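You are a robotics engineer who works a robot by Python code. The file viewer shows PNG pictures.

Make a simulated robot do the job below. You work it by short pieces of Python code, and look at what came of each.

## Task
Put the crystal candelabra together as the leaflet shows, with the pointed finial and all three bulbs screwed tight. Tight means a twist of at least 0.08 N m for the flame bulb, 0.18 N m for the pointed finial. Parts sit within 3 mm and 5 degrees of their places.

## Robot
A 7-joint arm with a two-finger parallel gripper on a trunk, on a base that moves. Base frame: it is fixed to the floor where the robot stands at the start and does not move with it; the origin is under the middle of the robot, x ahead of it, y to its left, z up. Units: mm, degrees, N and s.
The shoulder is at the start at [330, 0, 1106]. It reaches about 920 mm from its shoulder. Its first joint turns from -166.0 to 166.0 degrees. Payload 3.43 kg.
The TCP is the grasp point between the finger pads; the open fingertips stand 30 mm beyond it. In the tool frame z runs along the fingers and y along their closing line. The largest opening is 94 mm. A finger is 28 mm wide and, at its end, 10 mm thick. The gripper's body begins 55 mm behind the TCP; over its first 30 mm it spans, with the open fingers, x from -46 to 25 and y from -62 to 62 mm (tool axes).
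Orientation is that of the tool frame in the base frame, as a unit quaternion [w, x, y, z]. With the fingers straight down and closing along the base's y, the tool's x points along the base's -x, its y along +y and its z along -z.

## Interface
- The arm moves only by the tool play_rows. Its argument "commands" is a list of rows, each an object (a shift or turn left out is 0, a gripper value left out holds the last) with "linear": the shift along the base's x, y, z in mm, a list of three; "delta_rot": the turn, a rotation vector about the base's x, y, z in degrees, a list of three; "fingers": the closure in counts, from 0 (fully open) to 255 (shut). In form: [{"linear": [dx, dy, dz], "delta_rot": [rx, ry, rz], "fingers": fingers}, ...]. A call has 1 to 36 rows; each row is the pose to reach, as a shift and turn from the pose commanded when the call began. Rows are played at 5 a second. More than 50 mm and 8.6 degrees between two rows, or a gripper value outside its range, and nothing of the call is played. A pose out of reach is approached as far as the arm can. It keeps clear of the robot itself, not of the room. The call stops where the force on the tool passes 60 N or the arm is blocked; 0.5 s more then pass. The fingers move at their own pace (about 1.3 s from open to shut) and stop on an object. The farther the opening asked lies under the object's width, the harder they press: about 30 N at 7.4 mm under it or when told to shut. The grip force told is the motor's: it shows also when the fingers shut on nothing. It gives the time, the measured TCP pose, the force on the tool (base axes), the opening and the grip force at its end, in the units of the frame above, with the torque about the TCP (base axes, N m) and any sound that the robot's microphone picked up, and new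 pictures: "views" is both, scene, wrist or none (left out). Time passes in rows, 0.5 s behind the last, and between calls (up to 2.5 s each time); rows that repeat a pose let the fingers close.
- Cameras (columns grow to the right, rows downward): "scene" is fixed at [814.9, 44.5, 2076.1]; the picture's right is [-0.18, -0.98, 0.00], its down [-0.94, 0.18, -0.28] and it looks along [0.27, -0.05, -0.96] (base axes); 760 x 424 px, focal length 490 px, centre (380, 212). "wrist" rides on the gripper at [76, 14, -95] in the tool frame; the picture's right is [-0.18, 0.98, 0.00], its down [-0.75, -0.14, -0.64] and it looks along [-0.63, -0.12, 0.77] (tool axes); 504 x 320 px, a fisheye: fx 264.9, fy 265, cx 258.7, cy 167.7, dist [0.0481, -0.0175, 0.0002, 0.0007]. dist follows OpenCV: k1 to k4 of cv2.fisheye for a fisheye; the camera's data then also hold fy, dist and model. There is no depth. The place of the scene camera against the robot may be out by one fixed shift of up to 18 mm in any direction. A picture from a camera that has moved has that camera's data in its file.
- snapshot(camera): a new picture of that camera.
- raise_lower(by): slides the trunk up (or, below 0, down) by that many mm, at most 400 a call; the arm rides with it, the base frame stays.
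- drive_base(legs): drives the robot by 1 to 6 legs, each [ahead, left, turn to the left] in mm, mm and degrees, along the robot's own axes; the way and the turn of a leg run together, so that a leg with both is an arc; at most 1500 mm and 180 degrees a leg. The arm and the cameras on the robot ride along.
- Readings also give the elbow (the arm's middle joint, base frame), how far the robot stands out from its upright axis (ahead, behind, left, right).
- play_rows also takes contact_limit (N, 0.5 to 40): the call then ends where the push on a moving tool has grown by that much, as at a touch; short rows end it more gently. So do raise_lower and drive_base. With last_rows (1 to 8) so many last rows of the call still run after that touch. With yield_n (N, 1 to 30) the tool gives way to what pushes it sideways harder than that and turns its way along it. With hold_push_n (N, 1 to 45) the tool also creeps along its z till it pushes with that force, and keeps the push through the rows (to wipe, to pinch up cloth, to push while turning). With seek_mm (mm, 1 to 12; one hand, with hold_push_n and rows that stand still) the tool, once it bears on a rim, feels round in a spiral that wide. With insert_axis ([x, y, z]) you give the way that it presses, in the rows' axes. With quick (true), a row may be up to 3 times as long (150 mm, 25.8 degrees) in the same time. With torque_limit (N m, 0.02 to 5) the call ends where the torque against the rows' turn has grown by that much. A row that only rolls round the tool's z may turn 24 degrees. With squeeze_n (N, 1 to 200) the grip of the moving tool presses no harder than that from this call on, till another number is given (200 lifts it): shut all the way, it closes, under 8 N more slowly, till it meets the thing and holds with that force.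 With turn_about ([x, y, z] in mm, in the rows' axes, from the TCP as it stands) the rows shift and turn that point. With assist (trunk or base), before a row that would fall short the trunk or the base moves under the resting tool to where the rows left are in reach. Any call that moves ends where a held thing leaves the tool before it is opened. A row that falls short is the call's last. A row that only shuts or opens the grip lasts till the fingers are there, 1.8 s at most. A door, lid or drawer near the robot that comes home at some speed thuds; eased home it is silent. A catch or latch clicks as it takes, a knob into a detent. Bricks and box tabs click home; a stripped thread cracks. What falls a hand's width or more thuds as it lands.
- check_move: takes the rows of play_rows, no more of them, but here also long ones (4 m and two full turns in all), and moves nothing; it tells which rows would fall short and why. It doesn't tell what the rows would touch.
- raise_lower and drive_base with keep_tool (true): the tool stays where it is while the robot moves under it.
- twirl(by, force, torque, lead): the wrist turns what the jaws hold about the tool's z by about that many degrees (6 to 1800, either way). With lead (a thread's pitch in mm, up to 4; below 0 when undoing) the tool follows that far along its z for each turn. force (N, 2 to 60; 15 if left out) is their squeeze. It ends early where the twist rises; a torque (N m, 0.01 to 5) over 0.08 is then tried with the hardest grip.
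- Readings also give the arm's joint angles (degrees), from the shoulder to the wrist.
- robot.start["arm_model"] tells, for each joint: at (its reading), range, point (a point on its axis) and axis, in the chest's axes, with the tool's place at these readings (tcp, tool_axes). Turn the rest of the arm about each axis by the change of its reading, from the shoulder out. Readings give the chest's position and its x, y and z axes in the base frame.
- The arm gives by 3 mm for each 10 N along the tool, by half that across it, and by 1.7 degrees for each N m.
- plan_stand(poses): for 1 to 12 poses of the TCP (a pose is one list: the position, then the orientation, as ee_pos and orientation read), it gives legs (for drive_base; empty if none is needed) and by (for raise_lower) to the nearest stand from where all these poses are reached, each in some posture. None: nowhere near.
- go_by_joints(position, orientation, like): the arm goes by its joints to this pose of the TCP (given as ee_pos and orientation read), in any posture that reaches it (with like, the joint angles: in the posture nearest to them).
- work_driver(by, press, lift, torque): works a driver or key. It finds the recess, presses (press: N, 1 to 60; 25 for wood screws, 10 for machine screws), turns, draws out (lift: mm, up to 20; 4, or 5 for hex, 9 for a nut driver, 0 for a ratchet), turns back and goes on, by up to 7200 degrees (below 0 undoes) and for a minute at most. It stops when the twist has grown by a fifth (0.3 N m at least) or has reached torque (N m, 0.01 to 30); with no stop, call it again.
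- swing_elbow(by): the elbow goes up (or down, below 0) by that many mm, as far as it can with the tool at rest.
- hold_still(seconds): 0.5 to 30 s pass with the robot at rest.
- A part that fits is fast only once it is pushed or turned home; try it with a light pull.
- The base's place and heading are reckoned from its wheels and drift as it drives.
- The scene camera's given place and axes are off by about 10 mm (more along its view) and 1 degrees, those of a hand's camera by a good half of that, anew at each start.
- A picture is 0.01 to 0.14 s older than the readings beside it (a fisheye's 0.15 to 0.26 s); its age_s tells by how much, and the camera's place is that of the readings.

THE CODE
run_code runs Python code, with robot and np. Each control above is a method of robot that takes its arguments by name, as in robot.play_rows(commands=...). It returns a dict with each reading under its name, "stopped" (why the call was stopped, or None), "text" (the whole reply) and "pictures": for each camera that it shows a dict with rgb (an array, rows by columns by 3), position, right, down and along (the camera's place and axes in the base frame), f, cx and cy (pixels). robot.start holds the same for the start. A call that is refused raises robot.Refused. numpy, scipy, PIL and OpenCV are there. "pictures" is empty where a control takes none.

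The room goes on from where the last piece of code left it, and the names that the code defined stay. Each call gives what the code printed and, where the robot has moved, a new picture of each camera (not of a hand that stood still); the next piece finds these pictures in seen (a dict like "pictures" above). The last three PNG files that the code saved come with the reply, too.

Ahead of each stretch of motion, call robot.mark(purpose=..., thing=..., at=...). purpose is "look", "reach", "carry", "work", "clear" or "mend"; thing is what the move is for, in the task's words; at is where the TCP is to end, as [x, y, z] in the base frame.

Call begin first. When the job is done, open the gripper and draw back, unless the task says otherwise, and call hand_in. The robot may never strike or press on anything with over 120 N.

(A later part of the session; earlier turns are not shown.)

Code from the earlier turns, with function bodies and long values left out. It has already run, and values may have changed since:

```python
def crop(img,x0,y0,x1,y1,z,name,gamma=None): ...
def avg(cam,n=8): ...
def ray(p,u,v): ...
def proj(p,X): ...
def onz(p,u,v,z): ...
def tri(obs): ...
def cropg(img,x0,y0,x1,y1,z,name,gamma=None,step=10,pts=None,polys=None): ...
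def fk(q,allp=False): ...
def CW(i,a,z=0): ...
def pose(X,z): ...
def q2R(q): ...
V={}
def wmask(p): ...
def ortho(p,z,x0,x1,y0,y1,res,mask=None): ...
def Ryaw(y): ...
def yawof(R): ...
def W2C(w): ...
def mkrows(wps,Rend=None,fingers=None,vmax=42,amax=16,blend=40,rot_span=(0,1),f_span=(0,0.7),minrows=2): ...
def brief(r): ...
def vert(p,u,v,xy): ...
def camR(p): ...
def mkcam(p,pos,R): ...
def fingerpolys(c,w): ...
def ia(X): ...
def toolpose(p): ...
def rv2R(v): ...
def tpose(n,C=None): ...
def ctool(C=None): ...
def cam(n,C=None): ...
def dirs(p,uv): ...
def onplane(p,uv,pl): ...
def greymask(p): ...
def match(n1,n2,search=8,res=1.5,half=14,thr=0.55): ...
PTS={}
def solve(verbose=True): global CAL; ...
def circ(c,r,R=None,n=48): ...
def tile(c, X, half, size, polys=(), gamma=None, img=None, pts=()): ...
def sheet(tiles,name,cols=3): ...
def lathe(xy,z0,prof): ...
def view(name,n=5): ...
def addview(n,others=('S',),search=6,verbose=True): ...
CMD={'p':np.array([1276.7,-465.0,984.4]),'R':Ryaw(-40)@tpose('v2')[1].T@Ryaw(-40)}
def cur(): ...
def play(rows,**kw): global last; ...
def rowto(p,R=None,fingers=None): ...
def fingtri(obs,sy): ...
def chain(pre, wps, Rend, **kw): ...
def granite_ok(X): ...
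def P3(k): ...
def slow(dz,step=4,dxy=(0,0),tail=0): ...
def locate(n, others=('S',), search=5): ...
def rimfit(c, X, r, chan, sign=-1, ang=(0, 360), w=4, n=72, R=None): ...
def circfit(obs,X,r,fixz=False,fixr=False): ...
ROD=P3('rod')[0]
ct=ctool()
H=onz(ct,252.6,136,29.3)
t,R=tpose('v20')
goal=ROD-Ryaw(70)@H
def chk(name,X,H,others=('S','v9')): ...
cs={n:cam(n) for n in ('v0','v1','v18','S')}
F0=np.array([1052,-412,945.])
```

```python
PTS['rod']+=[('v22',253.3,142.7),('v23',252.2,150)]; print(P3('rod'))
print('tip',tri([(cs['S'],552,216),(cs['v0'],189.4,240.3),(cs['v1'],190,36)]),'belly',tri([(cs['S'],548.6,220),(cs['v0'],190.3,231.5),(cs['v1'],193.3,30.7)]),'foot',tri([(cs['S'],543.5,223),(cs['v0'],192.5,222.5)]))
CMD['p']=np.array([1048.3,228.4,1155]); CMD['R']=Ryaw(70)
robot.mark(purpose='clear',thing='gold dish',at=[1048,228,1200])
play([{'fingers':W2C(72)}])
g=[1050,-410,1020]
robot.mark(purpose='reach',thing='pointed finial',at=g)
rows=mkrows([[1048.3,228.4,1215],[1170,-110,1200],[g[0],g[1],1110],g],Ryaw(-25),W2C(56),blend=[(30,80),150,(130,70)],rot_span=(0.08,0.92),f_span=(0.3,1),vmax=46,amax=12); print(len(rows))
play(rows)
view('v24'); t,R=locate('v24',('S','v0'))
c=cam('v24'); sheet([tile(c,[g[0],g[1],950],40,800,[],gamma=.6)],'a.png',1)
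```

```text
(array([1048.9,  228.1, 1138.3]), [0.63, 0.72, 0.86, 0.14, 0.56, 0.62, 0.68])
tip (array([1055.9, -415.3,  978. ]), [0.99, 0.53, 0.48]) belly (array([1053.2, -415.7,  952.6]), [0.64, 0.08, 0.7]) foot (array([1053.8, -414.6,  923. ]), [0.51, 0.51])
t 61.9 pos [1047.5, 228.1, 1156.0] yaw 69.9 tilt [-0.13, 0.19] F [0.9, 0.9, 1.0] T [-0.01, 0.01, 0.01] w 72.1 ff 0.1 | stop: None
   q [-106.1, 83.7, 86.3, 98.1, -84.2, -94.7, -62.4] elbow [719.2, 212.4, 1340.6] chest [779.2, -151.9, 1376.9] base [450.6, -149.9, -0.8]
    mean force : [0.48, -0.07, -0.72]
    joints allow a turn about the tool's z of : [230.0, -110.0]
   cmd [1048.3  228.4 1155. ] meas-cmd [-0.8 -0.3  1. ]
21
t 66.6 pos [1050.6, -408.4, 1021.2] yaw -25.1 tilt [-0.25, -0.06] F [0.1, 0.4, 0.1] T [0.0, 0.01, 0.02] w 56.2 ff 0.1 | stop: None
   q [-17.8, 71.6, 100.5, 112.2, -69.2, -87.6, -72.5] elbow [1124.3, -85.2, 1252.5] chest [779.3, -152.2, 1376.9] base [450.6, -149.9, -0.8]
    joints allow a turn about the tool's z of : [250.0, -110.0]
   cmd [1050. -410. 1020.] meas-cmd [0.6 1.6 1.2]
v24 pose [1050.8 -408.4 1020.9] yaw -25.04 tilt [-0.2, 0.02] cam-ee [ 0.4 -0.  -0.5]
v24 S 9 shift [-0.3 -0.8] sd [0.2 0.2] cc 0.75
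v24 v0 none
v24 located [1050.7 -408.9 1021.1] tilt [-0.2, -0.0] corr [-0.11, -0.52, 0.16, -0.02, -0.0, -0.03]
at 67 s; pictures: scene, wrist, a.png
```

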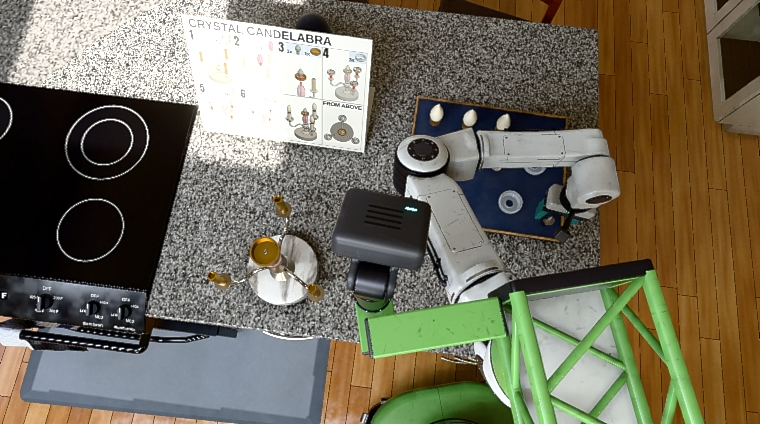

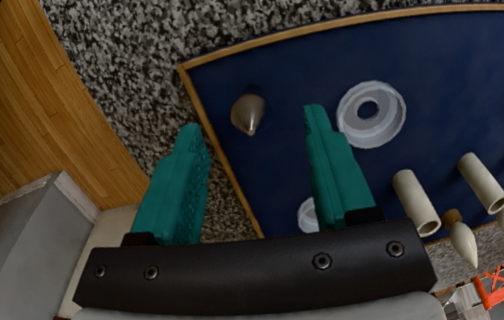

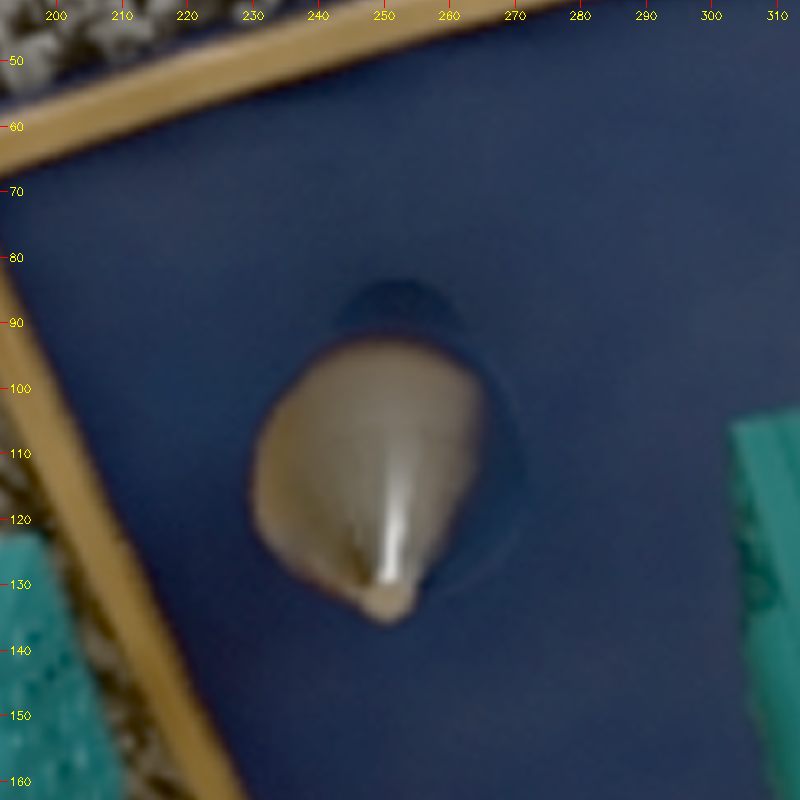

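```python
c=cam('v24')
T,e=tri([(cs['S'],552,216),(cs['v0'],189.4,240.0),(cs['v1'],190,36),(c,250.5,132.5)]); print('tip',T,e)
print('belly',tri([(cs['S'],548.6,220),(cs['v0'],190.3,231.5),(cs['v1'],193.3,30.7),(c,251,112)]))
for z in (919,921,923): B=onz(c,252,92.5,z); print(B,vert(c,250.5,132.5,B),vert(c,251,112,B))
xy=[1054.3,-414.7]
pl=lathe(xy,920,[(7.7,0),(14.5,32),(2.3,58)])
def enh(img): return np.clip(255*(img/120.)**.7,0,255).astype(np.uint8)
sheet([tile(k,[*xy,950],32,500,pl,img=enh(k['rgb'])) for k in (c,cs['v0'],cs['S'])]+[tile(k,[*xy,950],32,500,[],img=enh(k['rgb'])) for k in (c,cs['v0'],cs['v18'])],'a.png')
```

```text
tip [1056.  -415.5  976.9] [1.2, 0.47, 0.41, 0.45]
belly (array([1053.5, -415.4,  952.8]), [1.06, 0.6, 0.26, 1.37])
[1054.9 -414.7  919. ] [1055.1 -414.5  978.2] [1054.9 -414.7  952. ]
[1054.2 -414.2  921. ] [1054.4 -413.9  979.6] [1054.2 -414.2  953.7]
[1053.5 -413.6  923. ] [1053.7 -413.4  981. ] [1053.5 -413.6  955.3]
at 67 s; pictures: a.png
```

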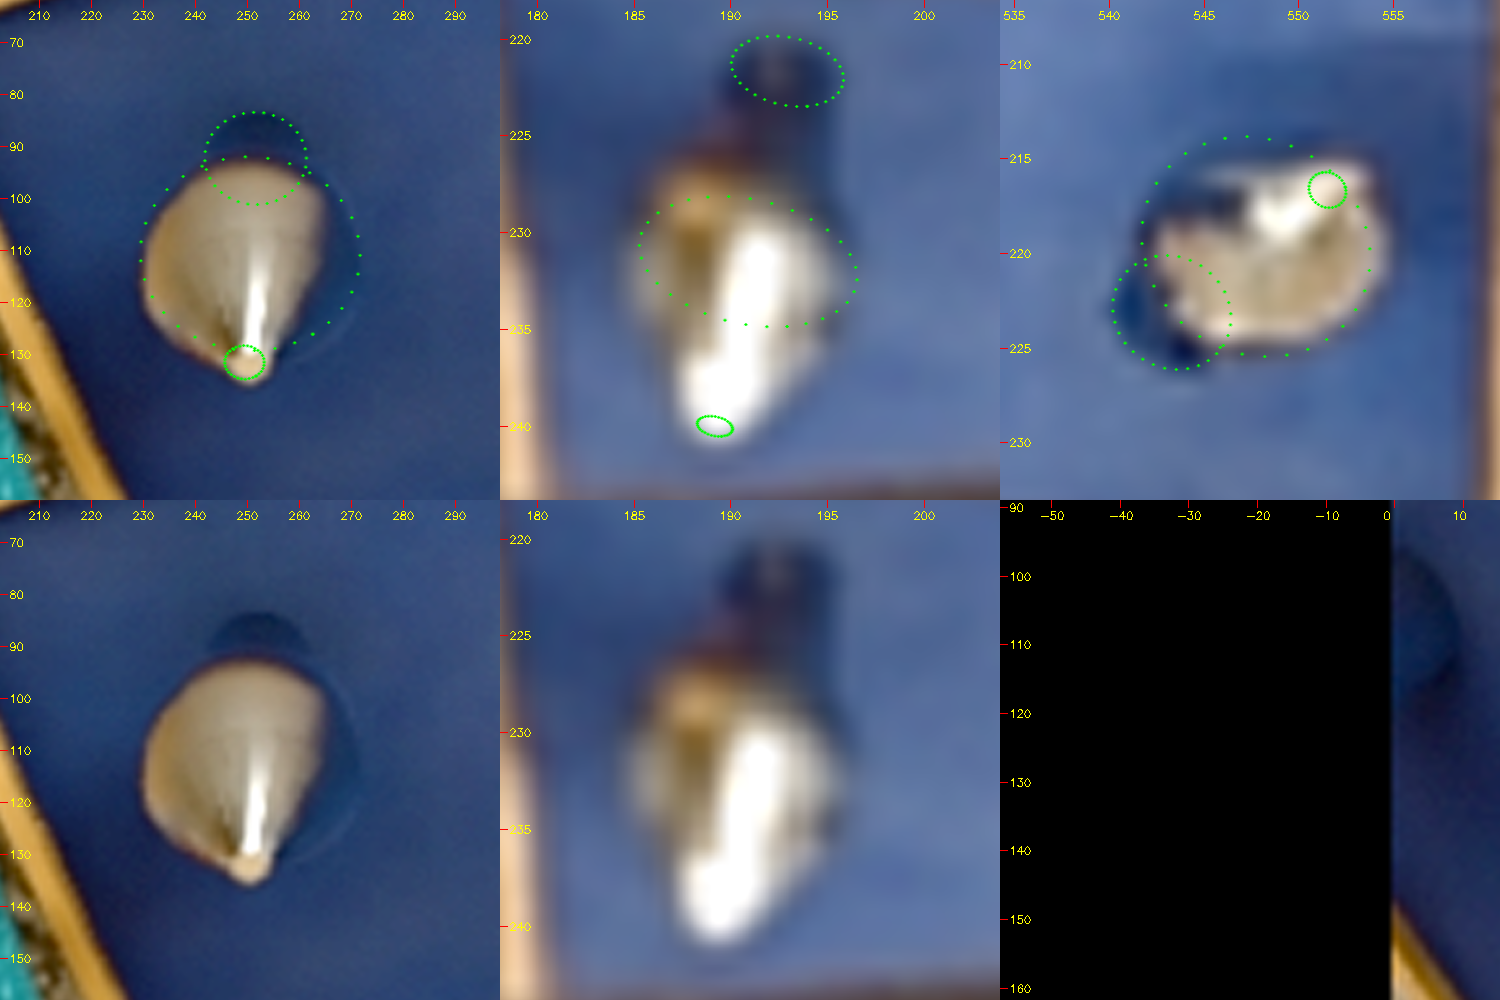

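```python
CMD['p']=tpose('v24')[0].copy()
g=np.array([1054.7,-414.8,969.5])
robot.mark(purpose='reach',thing='pointed finial',at=g.tolist())
play(mkrows([[g[0],g[1],1000],g],Ryaw(-25),amax=7,blend=12))
view('v25'); t,R=locate('v25',('S','v24'))
c=cam('v25'); pl=lathe(g[:2],919.7,[(7.7,0),(14.3,32.5),(2.3,59)])
sheet([tile(c,[*g[:2],950],32,700,pl,img=enh(c['rgb'])),tile(c,[*g[:2],950],32,700,[],img=enh(c['rgb']))],'a.png',2)
```

```text
t 68.0 pos [1055.6, -416.0, 969.6] yaw -25.1 tilt [-0.14, -0.09] F [0.0, 0.6, -0.4] T [-0.01, 0.0, 0.01] w 56.2 ff 0.0 | stop: None
   q [-16.9, 68.1, 104.7, 106.7, -64.8, -83.3, -70.1] elbow [1116.4, -96.1, 1230.4] chest [779.3, -152.1, 1376.5] base [450.6, -149.9, -0.8]
    joints allow a turn about the tool's z of : [250.0, -130.0]
   cmd [1054.7 -414.8  969.5] meas-cmd [ 0.9 -1.2  0.1]
v25 pose [1055.6 -416.2  969.5] yaw -25.17 tilt [-0.21, 0.09] cam-ee [-0.  -0.3 -0.2]
v25 S 3 shift [-0. -1.] sd [0.3 0.1] cc 0.93
v25 v24 3 shift [ 0.2 -0.9] sd [0.3 0.1] cc 0.95
v25 located [1055.8 -416.5  970. ] tilt [-0.22, 0.07] corr [0.21, -0.32, 0.52, -0.02, 0.01, 0.02]
at 68 s; pictures: scene, wrist, a.png
```

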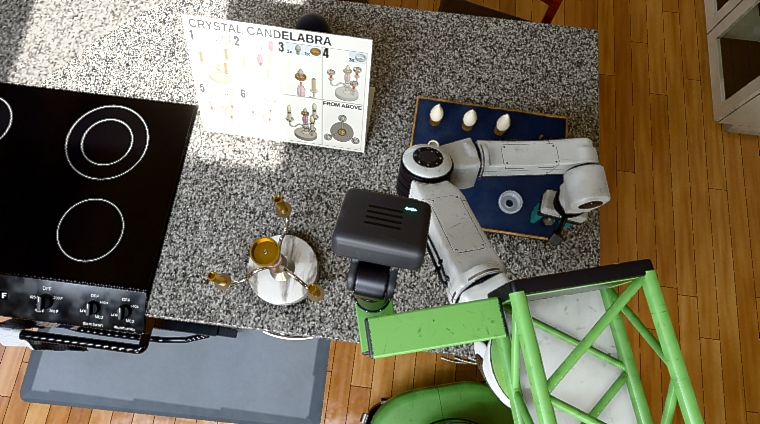

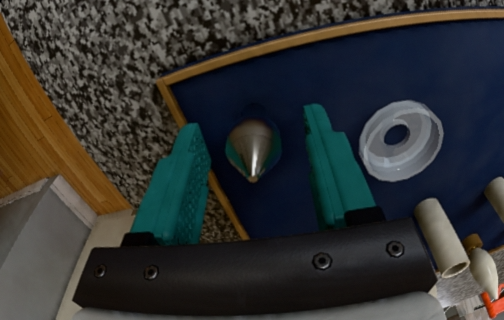

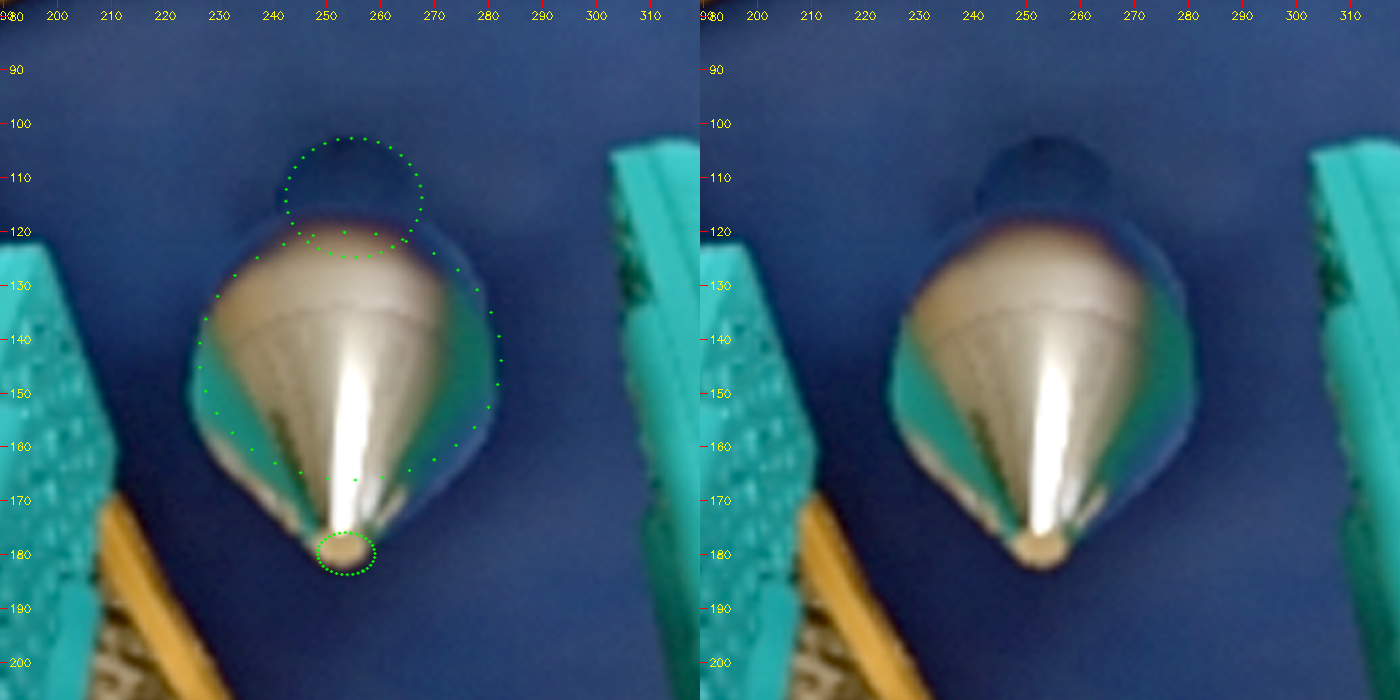

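```python
ct=ctool(); a=onz(ct,252.7,179.5,t[2]-978.5); b=onz(ct,254,113.5,t[2]-919.7); print(a,b)
d=R@np.r_[(a+b)[:2]/2,0]; print(d)
row={'linear':[round(d[0],2),round(d[1],2),-0.3]}
play([row,dict(row,fingers=255)])
view('v26'); t,R=locate('v26',('S','v24'))
c=cam('v26'); c=mkcam(V['v26'],ct['position'],camR(ct)); zb=t[2]-919.7
pl=[circ([0,0,zb-h],r_) for r_,h in [(7.7,0),(14,27),(14,40),(2.3,58.8)]]
sheet([tile(c,[0,0,20],32,700,pl,img=enh(c['rgb'])),tile(c,[0,0,20],32,700,[],img=enh(c['rgb']))],'a.png',2)
```

```text
[ 1.9  0.7 -8.5] [ 2.   0.6 50.3]
[-1.5  1.4  0. ]
t 69.5 pos [1052.9, -413.9, 969.2] yaw -25.2 tilt [0.22, -0.05] F [0.3, 0.6, 1.3] T [-0.05, -0.01, -0.01] w 26.8 ff 29.5 | stop: None
   q [-17.1, 68.0, 104.9, 107.4, -64.3, -83.3, -70.6] elbow [1116.7, -96.0, 1228.9] chest [779.2, -152.1, 1376.5] base [450.6, -149.9, -0.8]
    joints allow a turn about the tool's z of : [250.0, -130.0]
   cmd [1053.2 -413.4  969.2] meas-cmd [-0.3 -0.5 -0. ]
v26 pose [1053.3 -414.2  969.1] yaw -25.02 tilt [0.11, -0.12] cam-ee [ 0.8 -0.5 -0.3]
v26 S 5 shift [-0.4 -0.4] sd [0. 0.] cc 0.92
v26 v24 4 shift [-0.2 -0.3] sd [0. 0.] cc 0.98
v26 located [1053.1 -414.4  969. ] tilt [0.11, -0.12] corr [-0.18, -0.24, -0.04, -0.0, 0.0, 0.0]
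at 70 s; pictures: scene, wrist, a.png
```

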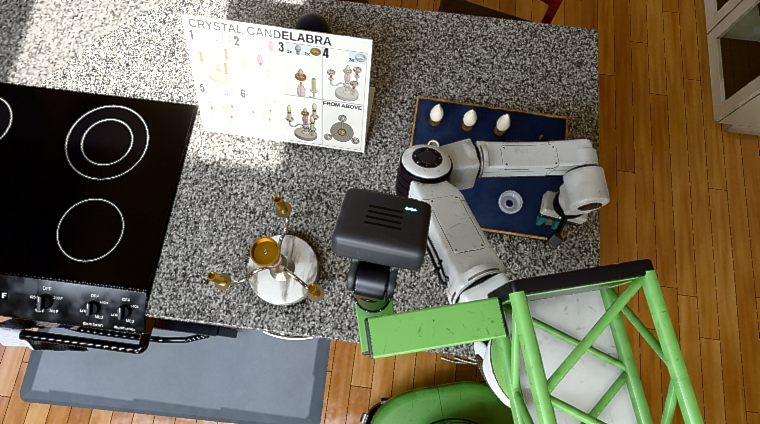

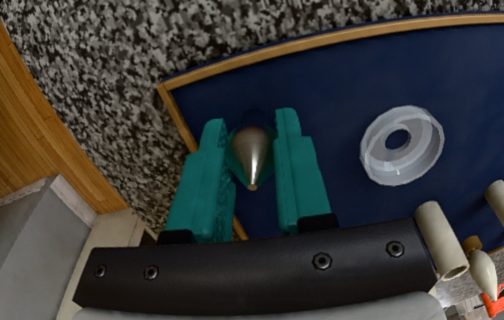

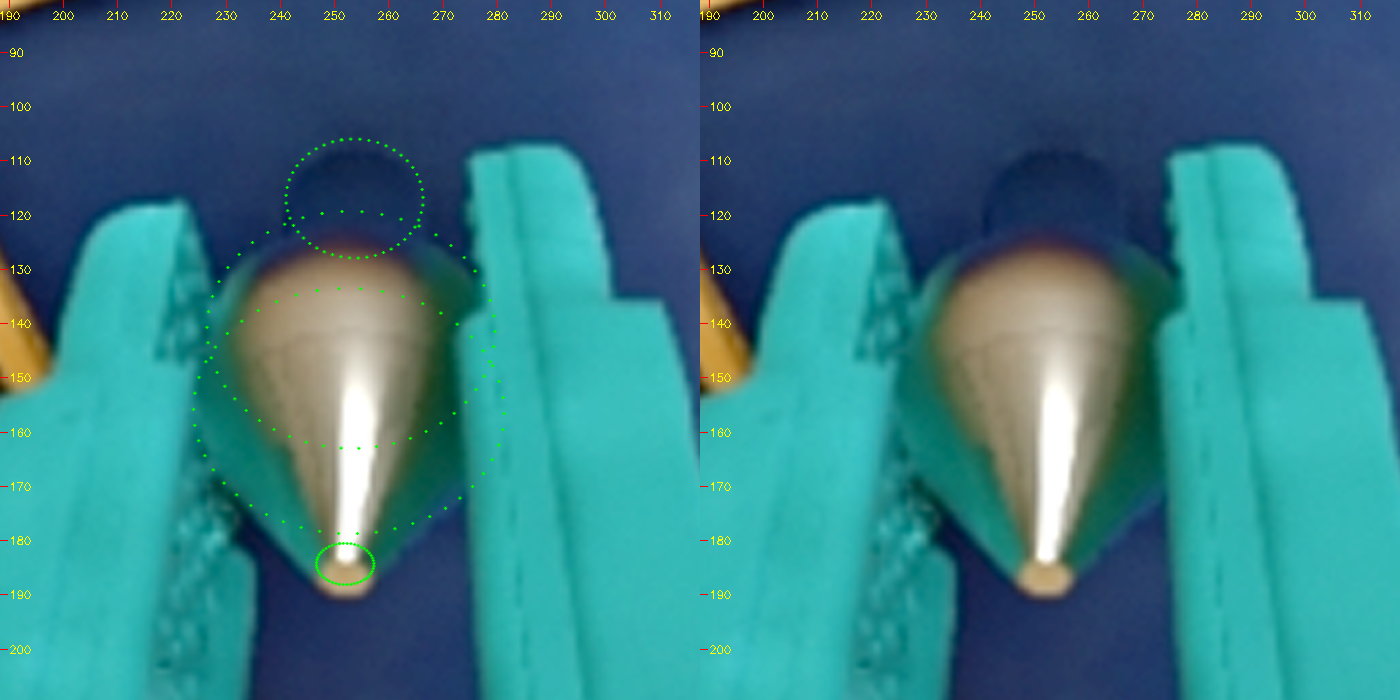

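```python
ROD=P3('rod')[0]; H=np.array([-1.3,0,49.3])
tgt=ROD-Ryaw(70)@H; tgt[2]=1212; p0=cur()[0]
rows=chain([{'linear':[0,0,z]} for z in (1.5,4,7,10,13,17)],[[p0[0],p0[1],1100],[1165,-110,1205],[1070,150,1232],tgt],Ryaw(70),blend=[(70,130),130,60],rot_span=(0.12,0.97),vmax=46,amax=13)
ck=robot.check_move(commands=rows)['text']; print(len(rows),ck)
if ck.startswith('every'):
    robot.mark(purpose='carry',thing='pointed finial',at=tgt.tolist())
    play(rows)
    d=chk('v27',ROD,H,('S','v20'))
    cropg(V['v27']['rgb'],200,50,310,200,7,'a.png',gamma=.7,pts=proj(cam('v27'),ROD),polys=[proj(ct,circ([-1.3,0,49.3-h],r_)) for r_,h in [(7.7,0),(2.3,58.8)]])
```

```text
27 every row is in reach
t 75.6 pos [1048.8, 229.0, 1212.2] yaw 69.6 tilt [-0.29, 0.22] F [0.5, -0.3, -0.5] T [0.0, -0.03, -0.03] w 26.8 ff 30.0 | stop: None
   q [-105.0, 84.0, 78.6, 97.9, -85.4, -102.3, -62.6] elbow [727.0, 215.4, 1350.4] chest [778.8, -153.7, 1383.9] base [450.6, -149.9, -0.8]
    joints allow a turn about the tool's z of : [230.0, -110.0]
   cmd [1048.5  226.9 1212. ] meas-cmd [0.3 2.1 0.2]
v27 pose [1048.6  228.8 1212.3] yaw 69.76 tilt [-0.26, 0.12] cam-ee [-0.3 -0.5  0.2]
v27 S 65 shift [-1.2 -1.9] sd [0.2 0.2] cc 0.92
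v27 v20 51 shift [-1.1 -2. ] sd [0.1 0.2] cc 0.93
v27 located [1047.7  227.3 1212.7] tilt [-0.31, 0.06] corr [-0.91, -1.49, 0.43, -0.06, 0.06, -0.04]
target in tool [-1.3 -1.2 74.4] err [ 0.  -1.2] world corr [ 1.1 -0.4]
at 76 s; pictures: scene, wrist, a.png
```

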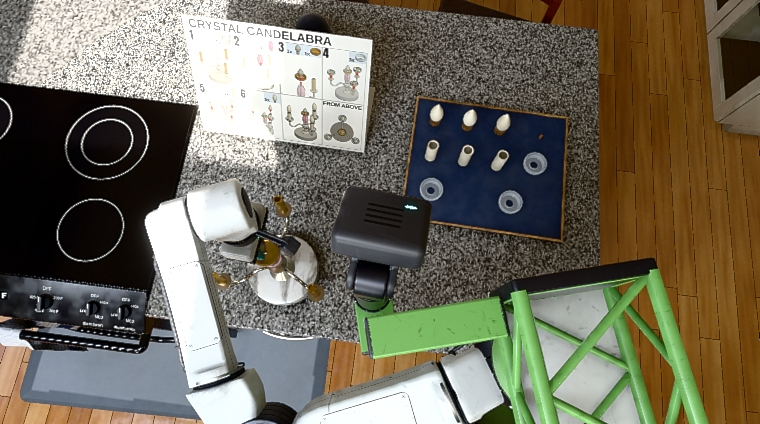

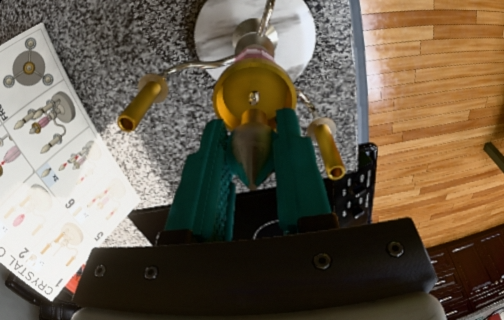

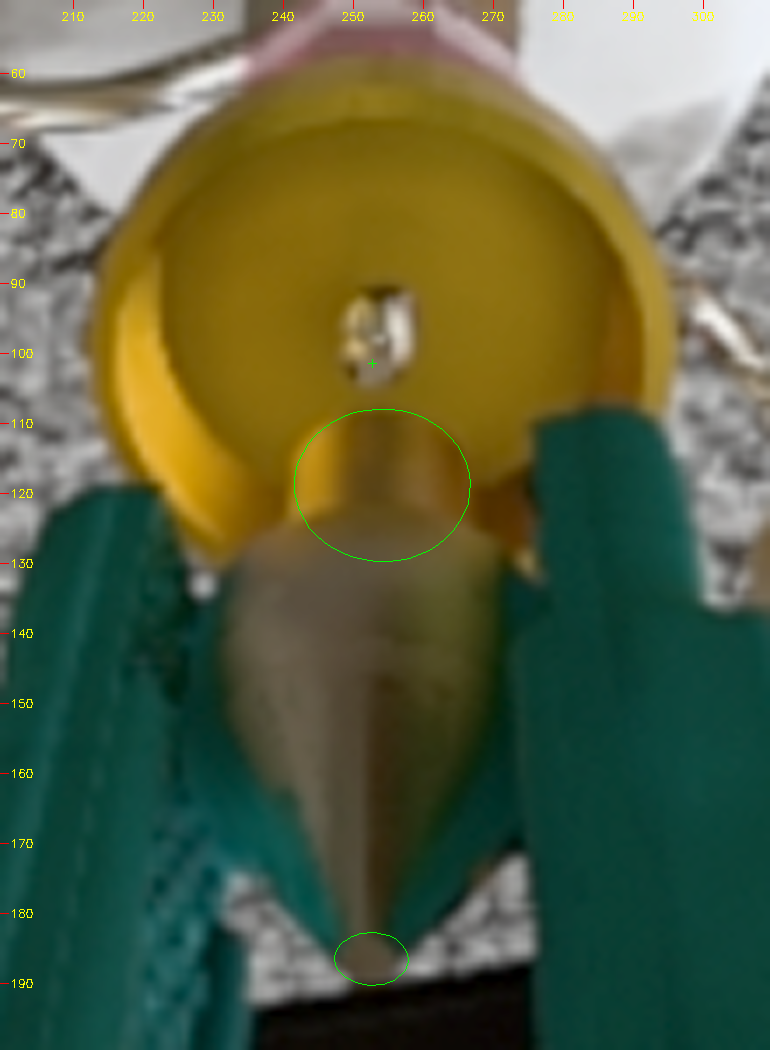

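```python
H=np.array([-1.4,-0.2,49.3])
p0=cur()[0]
play(mkrows([p0+[0.7,-0.2,-8],p0+[0.7,-0.2,-21.5]],rv2R([0,-0.2,0])@cur()[1],amax=4,blend=4))
d=chk('v28',ROD,H,('S','v20'))
cropg(V['v28']['rgb'],200,50,310,200,7,'a.png',gamma=.7,pts=proj(cam('v28'),[ROD,ROD-[0,0,13]]))
```

```text
t 77.0 pos [1048.9, 223.5, 1189.5] yaw 70.0 tilt [0.0, 0.0] F [0.7, -0.4, -0.8] T [-0.03, 0.01, 0.0] w 26.8 ff 29.6 | stop: None
   q [-105.7, 84.8, 82.9, 98.8, -85.9, -97.8, -63.5] elbow [721.2, 215.5, 1355.8] chest [778.4, -153.1, 1382.6] base [450.7, -149.9, -0.8]
    joints allow a turn about the tool's z of : [230.0, -110.0]
   cmd [1049.2  226.7 1190.5] meas-cmd [-0.3 -3.2 -1. ]
v28 pose [1048.7  223.8 1190. ] yaw 70.06 tilt [0.09, 0.05] cam-ee [-0.4  0.5  1. ]
v28 S 62 shift [-0.3 -0.3] sd [0.3 0.5] cc 0.92
v28 v20 47 shift [-0.2 -0.6] sd [0.4 0.5] cc 0.93
v28 located [1048.3  223.5 1191.6] tilt [-0.02, -0.01] corr [-0.39, -0.21, 1.6, -0.06, 0.11, -0.02]
target in tool [-4.5  1.  53.3] err [-3.1  1.2] world corr [-0.   3.3]
at 77 s; pictures: scene, wrist, a.png
```

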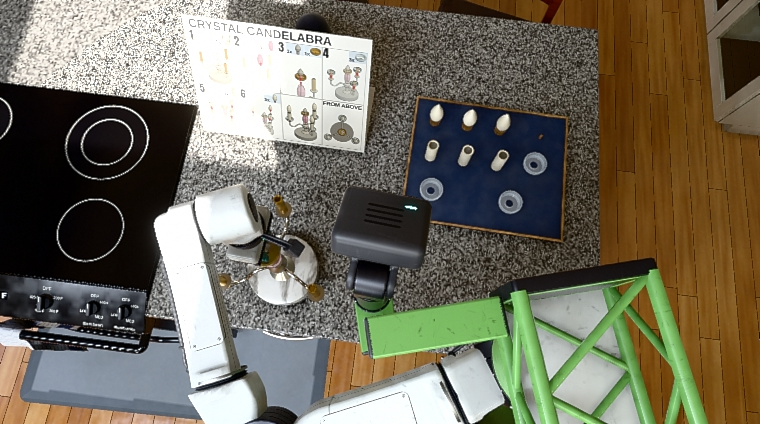

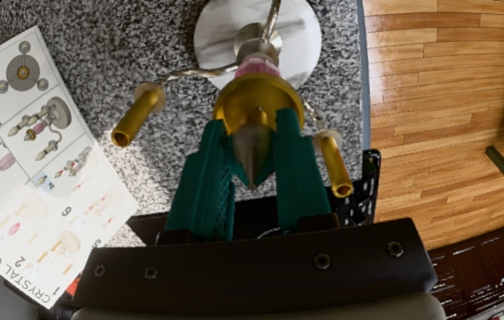

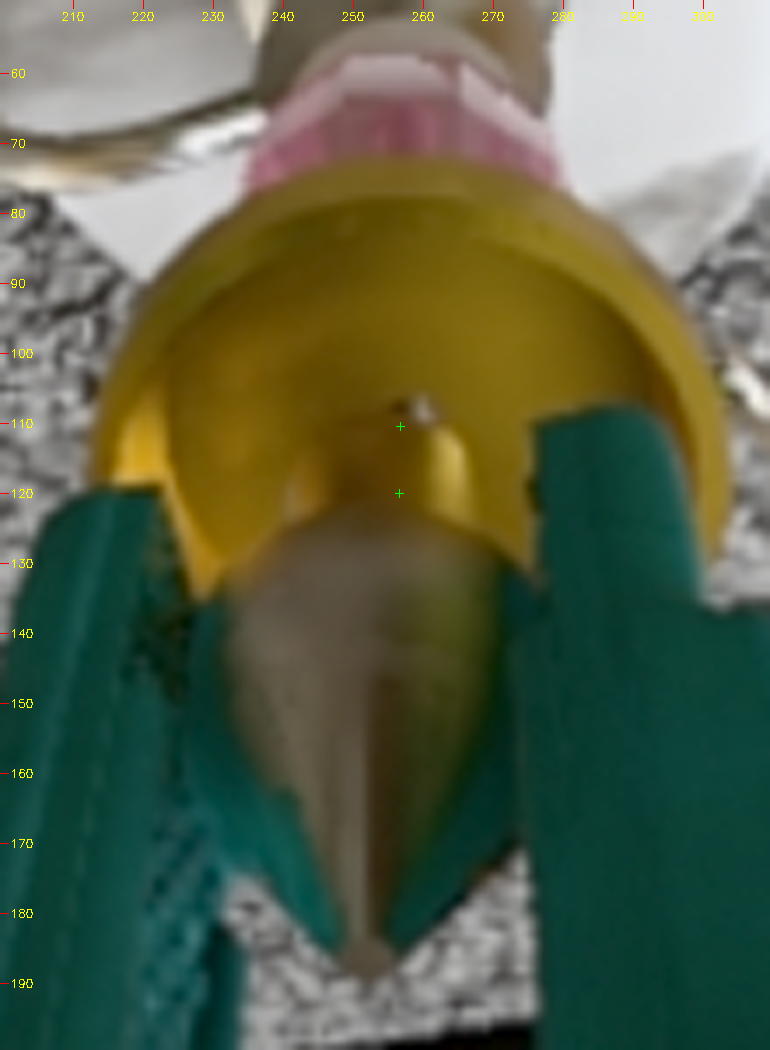

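```python
play([{'linear':[0,0.9,0]},{'linear':[0,1.7,-0.5]}])
d=chk('v29',ROD,H,('S','v20'))
```

```text
t 77.6 pos [1048.6, 227.1, 1191.5] yaw 70.0 tilt [0.0, 0.0] F [-0.9, 0.7, -0.5] T [0.05, 0.01, 0.0] w 26.8 ff 30.0 | stop: None
   q [-105.7, 84.8, 82.8, 98.3, -85.9, -97.8, -63.1] elbow [721.2, 215.5, 1355.8] chest [778.4, -153.0, 1382.6] base [450.6, -149.9, -0.8]
    joints allow a turn about the tool's z of : [230.0, -110.0]
   cmd [1049.2  228.4 1190. ] meas-cmd [-0.6 -1.3  1.5]
v29 pose [1048.5  227.5 1191. ] yaw 70.06 tilt [0.08, -0.04] cam-ee [-0.1  0.8 -1. ]
v29 S 61 shift [-0.7 -2.7] sd [0.3 0.2] cc 0.92
v29 v20 48 shift [-0.6 -2.7] sd [0.2 0.2] cc 0.92
v29 located [1048.5  225.3 1191.2] tilt [-0.0, -0.09] corr [-0.09, -2.17, 0.18, -0.05, 0.08, -0.07]
target in tool [-2.9  0.6 52.8] err [-1.5  0.8] world corr [-0.2  1.7]
at 78 s; pictures: scene, wrist
```

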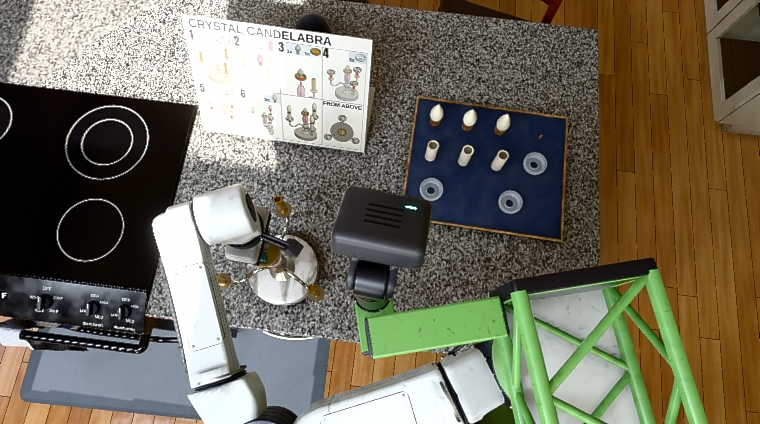

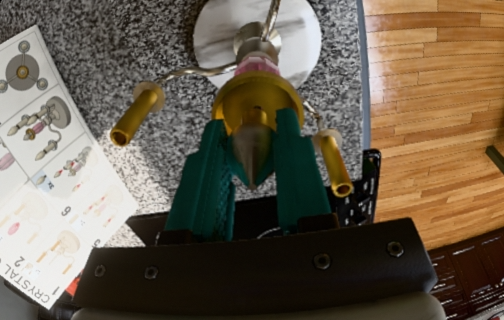

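```python
d=chk('v29b',ROD,H,('S','v20'))
cropg(V['v29b']['rgb'],200,50,310,200,7,'a.png',gamma=.7,pts=proj(cam('v29b'),[ROD,ROD-[0,0,13]]),polys=[proj(cam('v29b'),circ(ROD+[0,0,1],29.5))])
```

```text
v29b pose [1048.5  227.5 1191. ] yaw 70.06 tilt [0.08, -0.04] cam-ee [-0.1  0.8 -1. ]
v29b S 61 shift [-0.7 -2.7] sd [0.3 0.2] cc 0.92
v29b v20 48 shift [-0.6 -2.7] sd [0.2 0.2] cc 0.92
v29b located [1048.5  225.3 1191.2] tilt [-0.01, -0.09] corr [-0.08, -2.17, 0.18, -0.05, 0.08, -0.07]
target in tool [-2.9  0.6 52.8] err [-1.5  0.8] world corr [-0.2  1.7]
at 78 s; pictures: a.png
```

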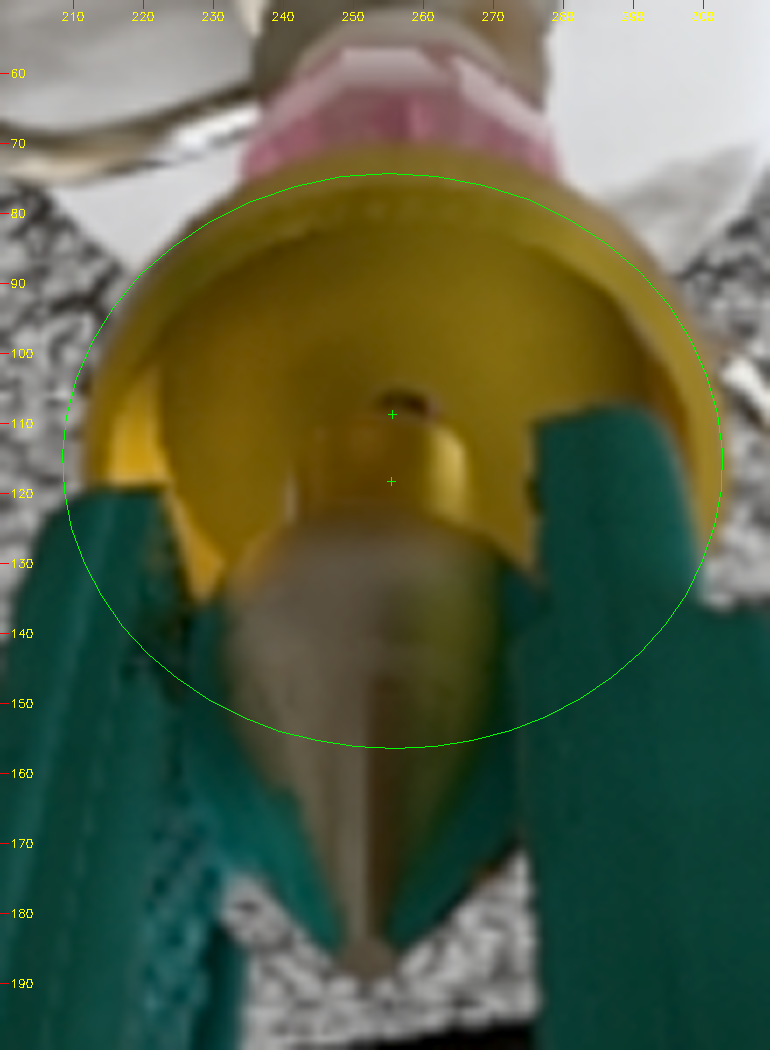

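```python
last=robot.hold_still(seconds=0.5); brief(last)
d=chk('v30',ROD,H,('S','v20'))
cropg(V['v30']['rgb'],200,50,310,200,7,'a.png',gamma=.7,pts=proj(cam('v30'),[ROD,ROD-[0,0,13]]),polys=[proj(cam('v30'),circ(ROD+[0,0,1],29.5))])
```

```text
t 78.1 pos [1048.7, 227.0, 1191.6] yaw 70.0 tilt [0.0, 0.0] F [0.5, 0.4, -1.2] T [0.0, 0.0, 0.05] w 26.8 ff 30.1 | stop: None
   q [-105.7, 84.8, 82.8, 98.3, -85.9, -97.8, -63.1] elbow [719.2, 215.4, 1354.7] chest [778.4, -153.1, 1382.6] base [450.6, -149.9, -0.8]
    mean force : [-0.26, -0.07, -0.49]
v30 pose [1048.6  227.4 1191.1] yaw 70.08 tilt [0.08, 0.0] cam-ee [-0.2  0.8 -1. ]
v30 S 61 shift [-0.4 -1.8] sd [0.3 0.2] cc 0.93
v30 v20 48 shift [-0.3 -1.8] sd [0.2 0.3] cc 0.94
v30 located [1048.7  226.1 1191.4] tilt [0.0, -0.04] corr [0.11, -1.27, 0.29, -0.04, 0.08, -0.08]
target in tool [-2.   0.5 53. ] err [-0.6  0.7] world corr [-0.5  0.8]
at 78 s; pictures: scene, wrist, a.png
```

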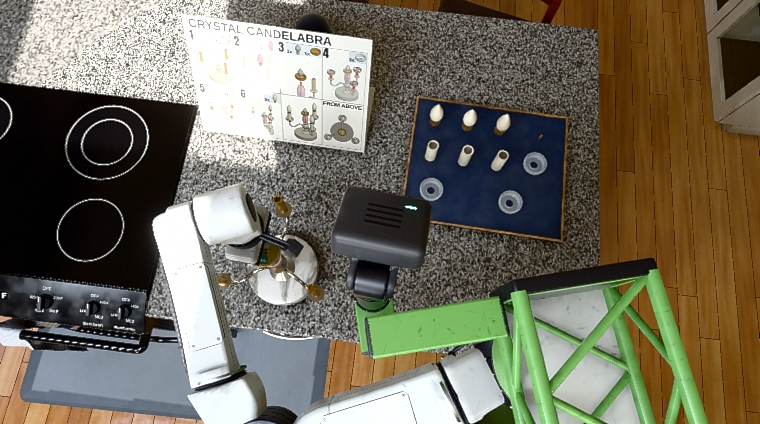

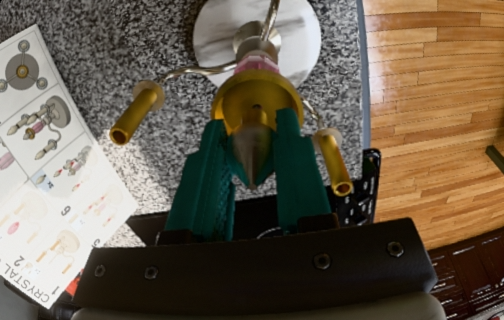

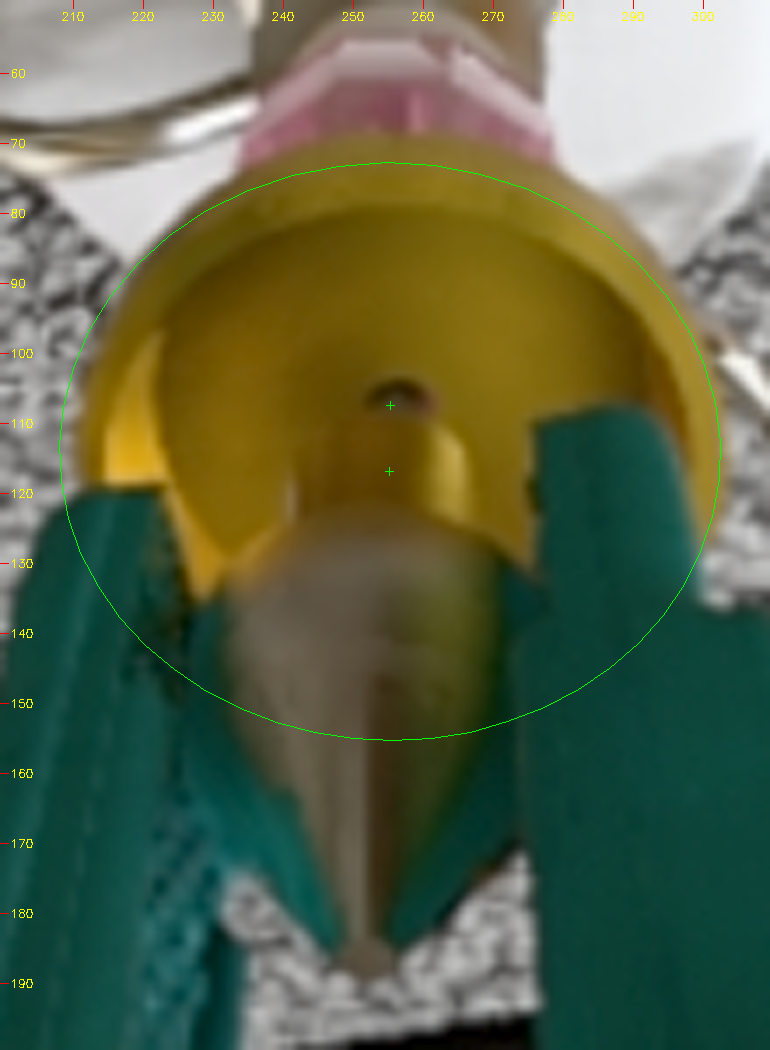

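```python
robot.mark(purpose='carry',thing='pointed finial',at=[1048.3,226.8,1183])
play(slow(-13,1.2,(-0.6,0.5)),contact_limit=4)
d=chk('v31',ROD,H,('S','v20'))
cropg(V['v31']['rgb'],200,50,310,200,7,'a.png',gamma=.7,pts=proj(cam('v31'),[ROD,ROD-[0,0,13]]),polys=[proj(ct,circ([-1.3,0,49.3-h],r_)) for r_,h in [(7.7,0),(2.3,58.8)]])
```

```text
t 81.0 pos [1047.3, 228.5, 1180.6] yaw 70.0 tilt [0.16, -0.03] F [-0.7, -0.1, 1.2] T [0.01, -0.04, 0.0] w 26.8 ff 30.0 | stop: stopped in row 11: the force on the tool changed by as much as was asked; the commanded pose now lies on the row's line, as far along as the tool got
   q [-105.9, 83.8, 83.5, 98.3, -84.7, -97.2, -62.7] elbow [718.4, 214.1, 1345.8] chest [778.3, -153.1, 1382.6] base [450.6, -149.9, -0.8]
    joints allow a turn about the tool's z of : [230.0, -110.0]
    stopped in row 11 : the force on the tool changed by as much as was asked; the commanded pose now lies on the row's line, as far along as the tool got
   (command re-synced)
v31 pose [1047.1  228.7 1179.9] yaw 69.97 tilt [0.03, -0.09] cam-ee [-0.3  0.3 -1.5]
v31 S 64 shift [ 1.3 -1.2] sd [0.2 0.3] cc 0.92
v31 v20 49 shift [ 1.5 -1.3] sd [0.2 0.2] cc 0.94
v31 located [1048.   227.3 1180.5] tilt [0.06, -0.08] corr [0.81, -1.35, 0.62, 0.01, -0.04, 0.03]
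target in tool [-1.1 -0.5 42.1] err [ 0.3 -0.3] world corr [ 0.2 -0.4]
at 81 s; pictures: scene, wrist, a.png
```

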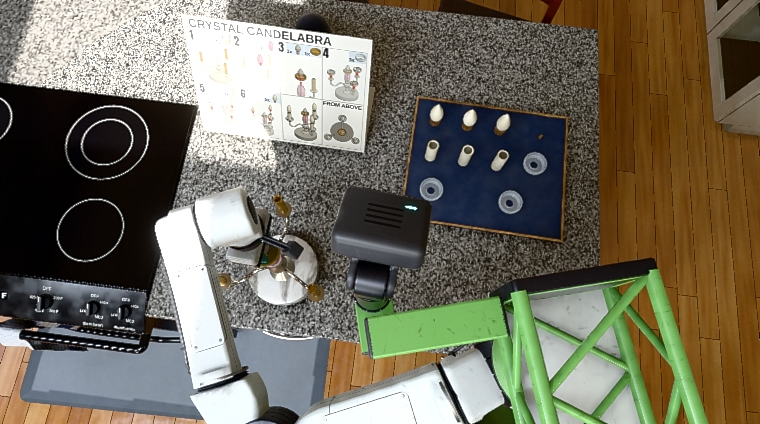

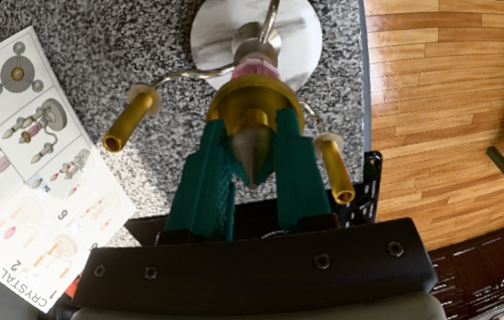

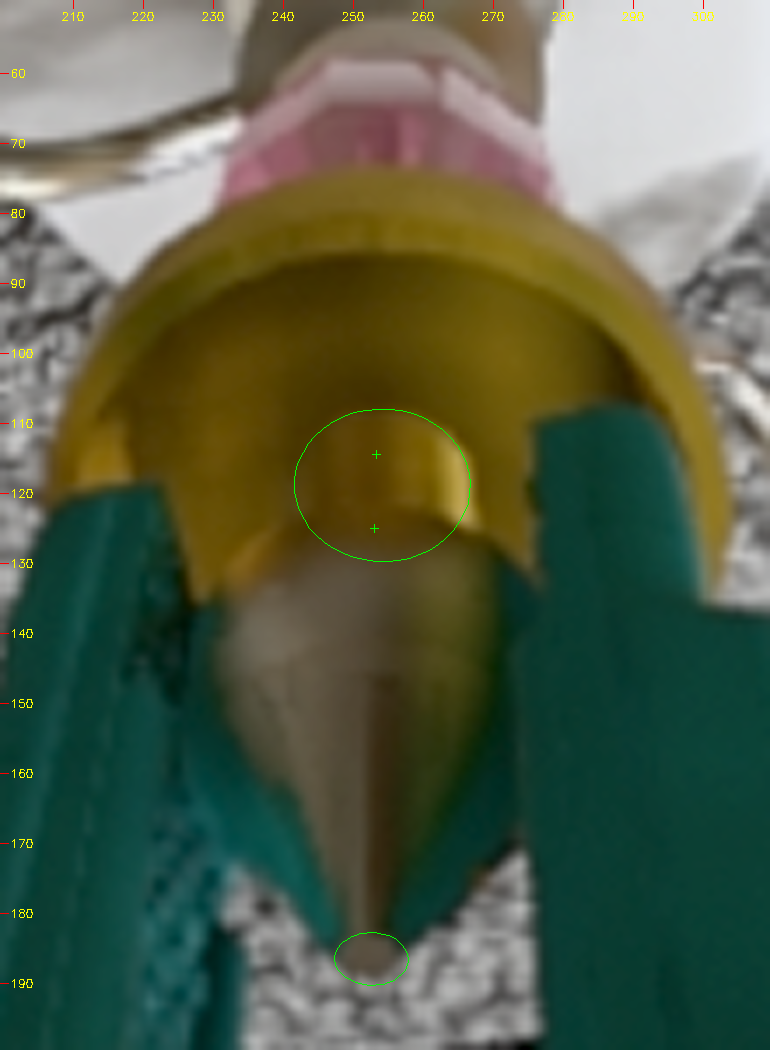

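```python
robot.mark(purpose='work',thing='pointed finial',at=[1049,228,1176])
off=(R@np.array([-1.3,-0.3,0])).round(2).tolist()
rows=[{'delta_rot':[0,0,-a]} for a in (6,18,36,56,76,96,116,136,156,172,180)]
try: play(rows,turn_about=off,hold_push_n=4,torque_limit=0.15)
except robot.Refused as e: print('refused',e)
print(last['text'])
view('v32'); t,R=locate('v32',('S','v20'),search=7); print('rod in tool',R.T@(ROD-t))
cropg(V['v32']['rgb'],200,50,310,200,7,'a.png',gamma=.7,pts=proj(cam('v32'),[ROD,ROD-[0,0,13]]),polys=[proj(ct,circ([-1.3,0,49.3-h],r_)) for r_,h in [(7.7,0),(2.3,58.8)]])
```

```text
t 83.7 pos [1047.6, 227.4, 1179.7] yaw -109.5 tilt [-0.39, 0.15] F [-6.3, 4.7, 2.8] T [0.11, 0.17, 0.03] w 26.8 ff 29.7 | stop: None
   q [-105.6, 83.6, 83.4, 98.2, -84.4, -97.8, 116.6] elbow [721.6, 212.2, 1345.2] chest [778.0, -152.8, 1382.7] base [450.7, -149.9, -0.7]
    joints allow a turn about the tool's z of : [50.0, -290.0]
   (command re-synced)
t: 83.7
ee_pos: [1047.6, 227.4, 1179.7]
orientation: [-0.003, 0.817, 0.577, -0.002]
force: [-6.3, 4.7, 2.8]
torque: [0.11, 0.17, 0.03]
gripper_width: 26.8
finger_force: 29.7
joint angles: [-105.6, 83.6, 83.4, 98.2, -84.4, -97.8, 116.6]
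elbow: [721.6, 212.2, 1345.2]
joints allow a turn about the tool's z of: [50.0, -290.0]
trunk travel left (down, up): [-578.0, 32.0]
robot x, y, heading: [450.7, -149.9, -0.7]
stands out: [655.0, 450.0, 491.0, 317.0]
chest position: [778.0, -152.8, 1382.7]
chest axes: [[0.9998, -0.0182, 0.0002], [0.0182, 0.9998, -0.0003], [-0.0002, 0.0003, 1.0]]
v32 pose [1047.8  227.  1179.8] yaw -109.45 tilt [-0.36, 0.2] cam-ee [ 0.3 -0.7  0.2]
v32 S 7 shift [3.8 4.1] sd [2.5 3.9] cc 0.80
v32 v20 3 shift [ 1.3 -2.3] sd [2.5 3.5] cc 0.85
v32 located [1048.   225.6 1179.8] tilt [-0.34, 0.09] corr [0.25, -1.46, -0.05, -0.11, -0.02, 0.09]
rod in tool [ 2.7  0.3 41.4]
at 84 s; pictures: scene, wrist, a.png
```

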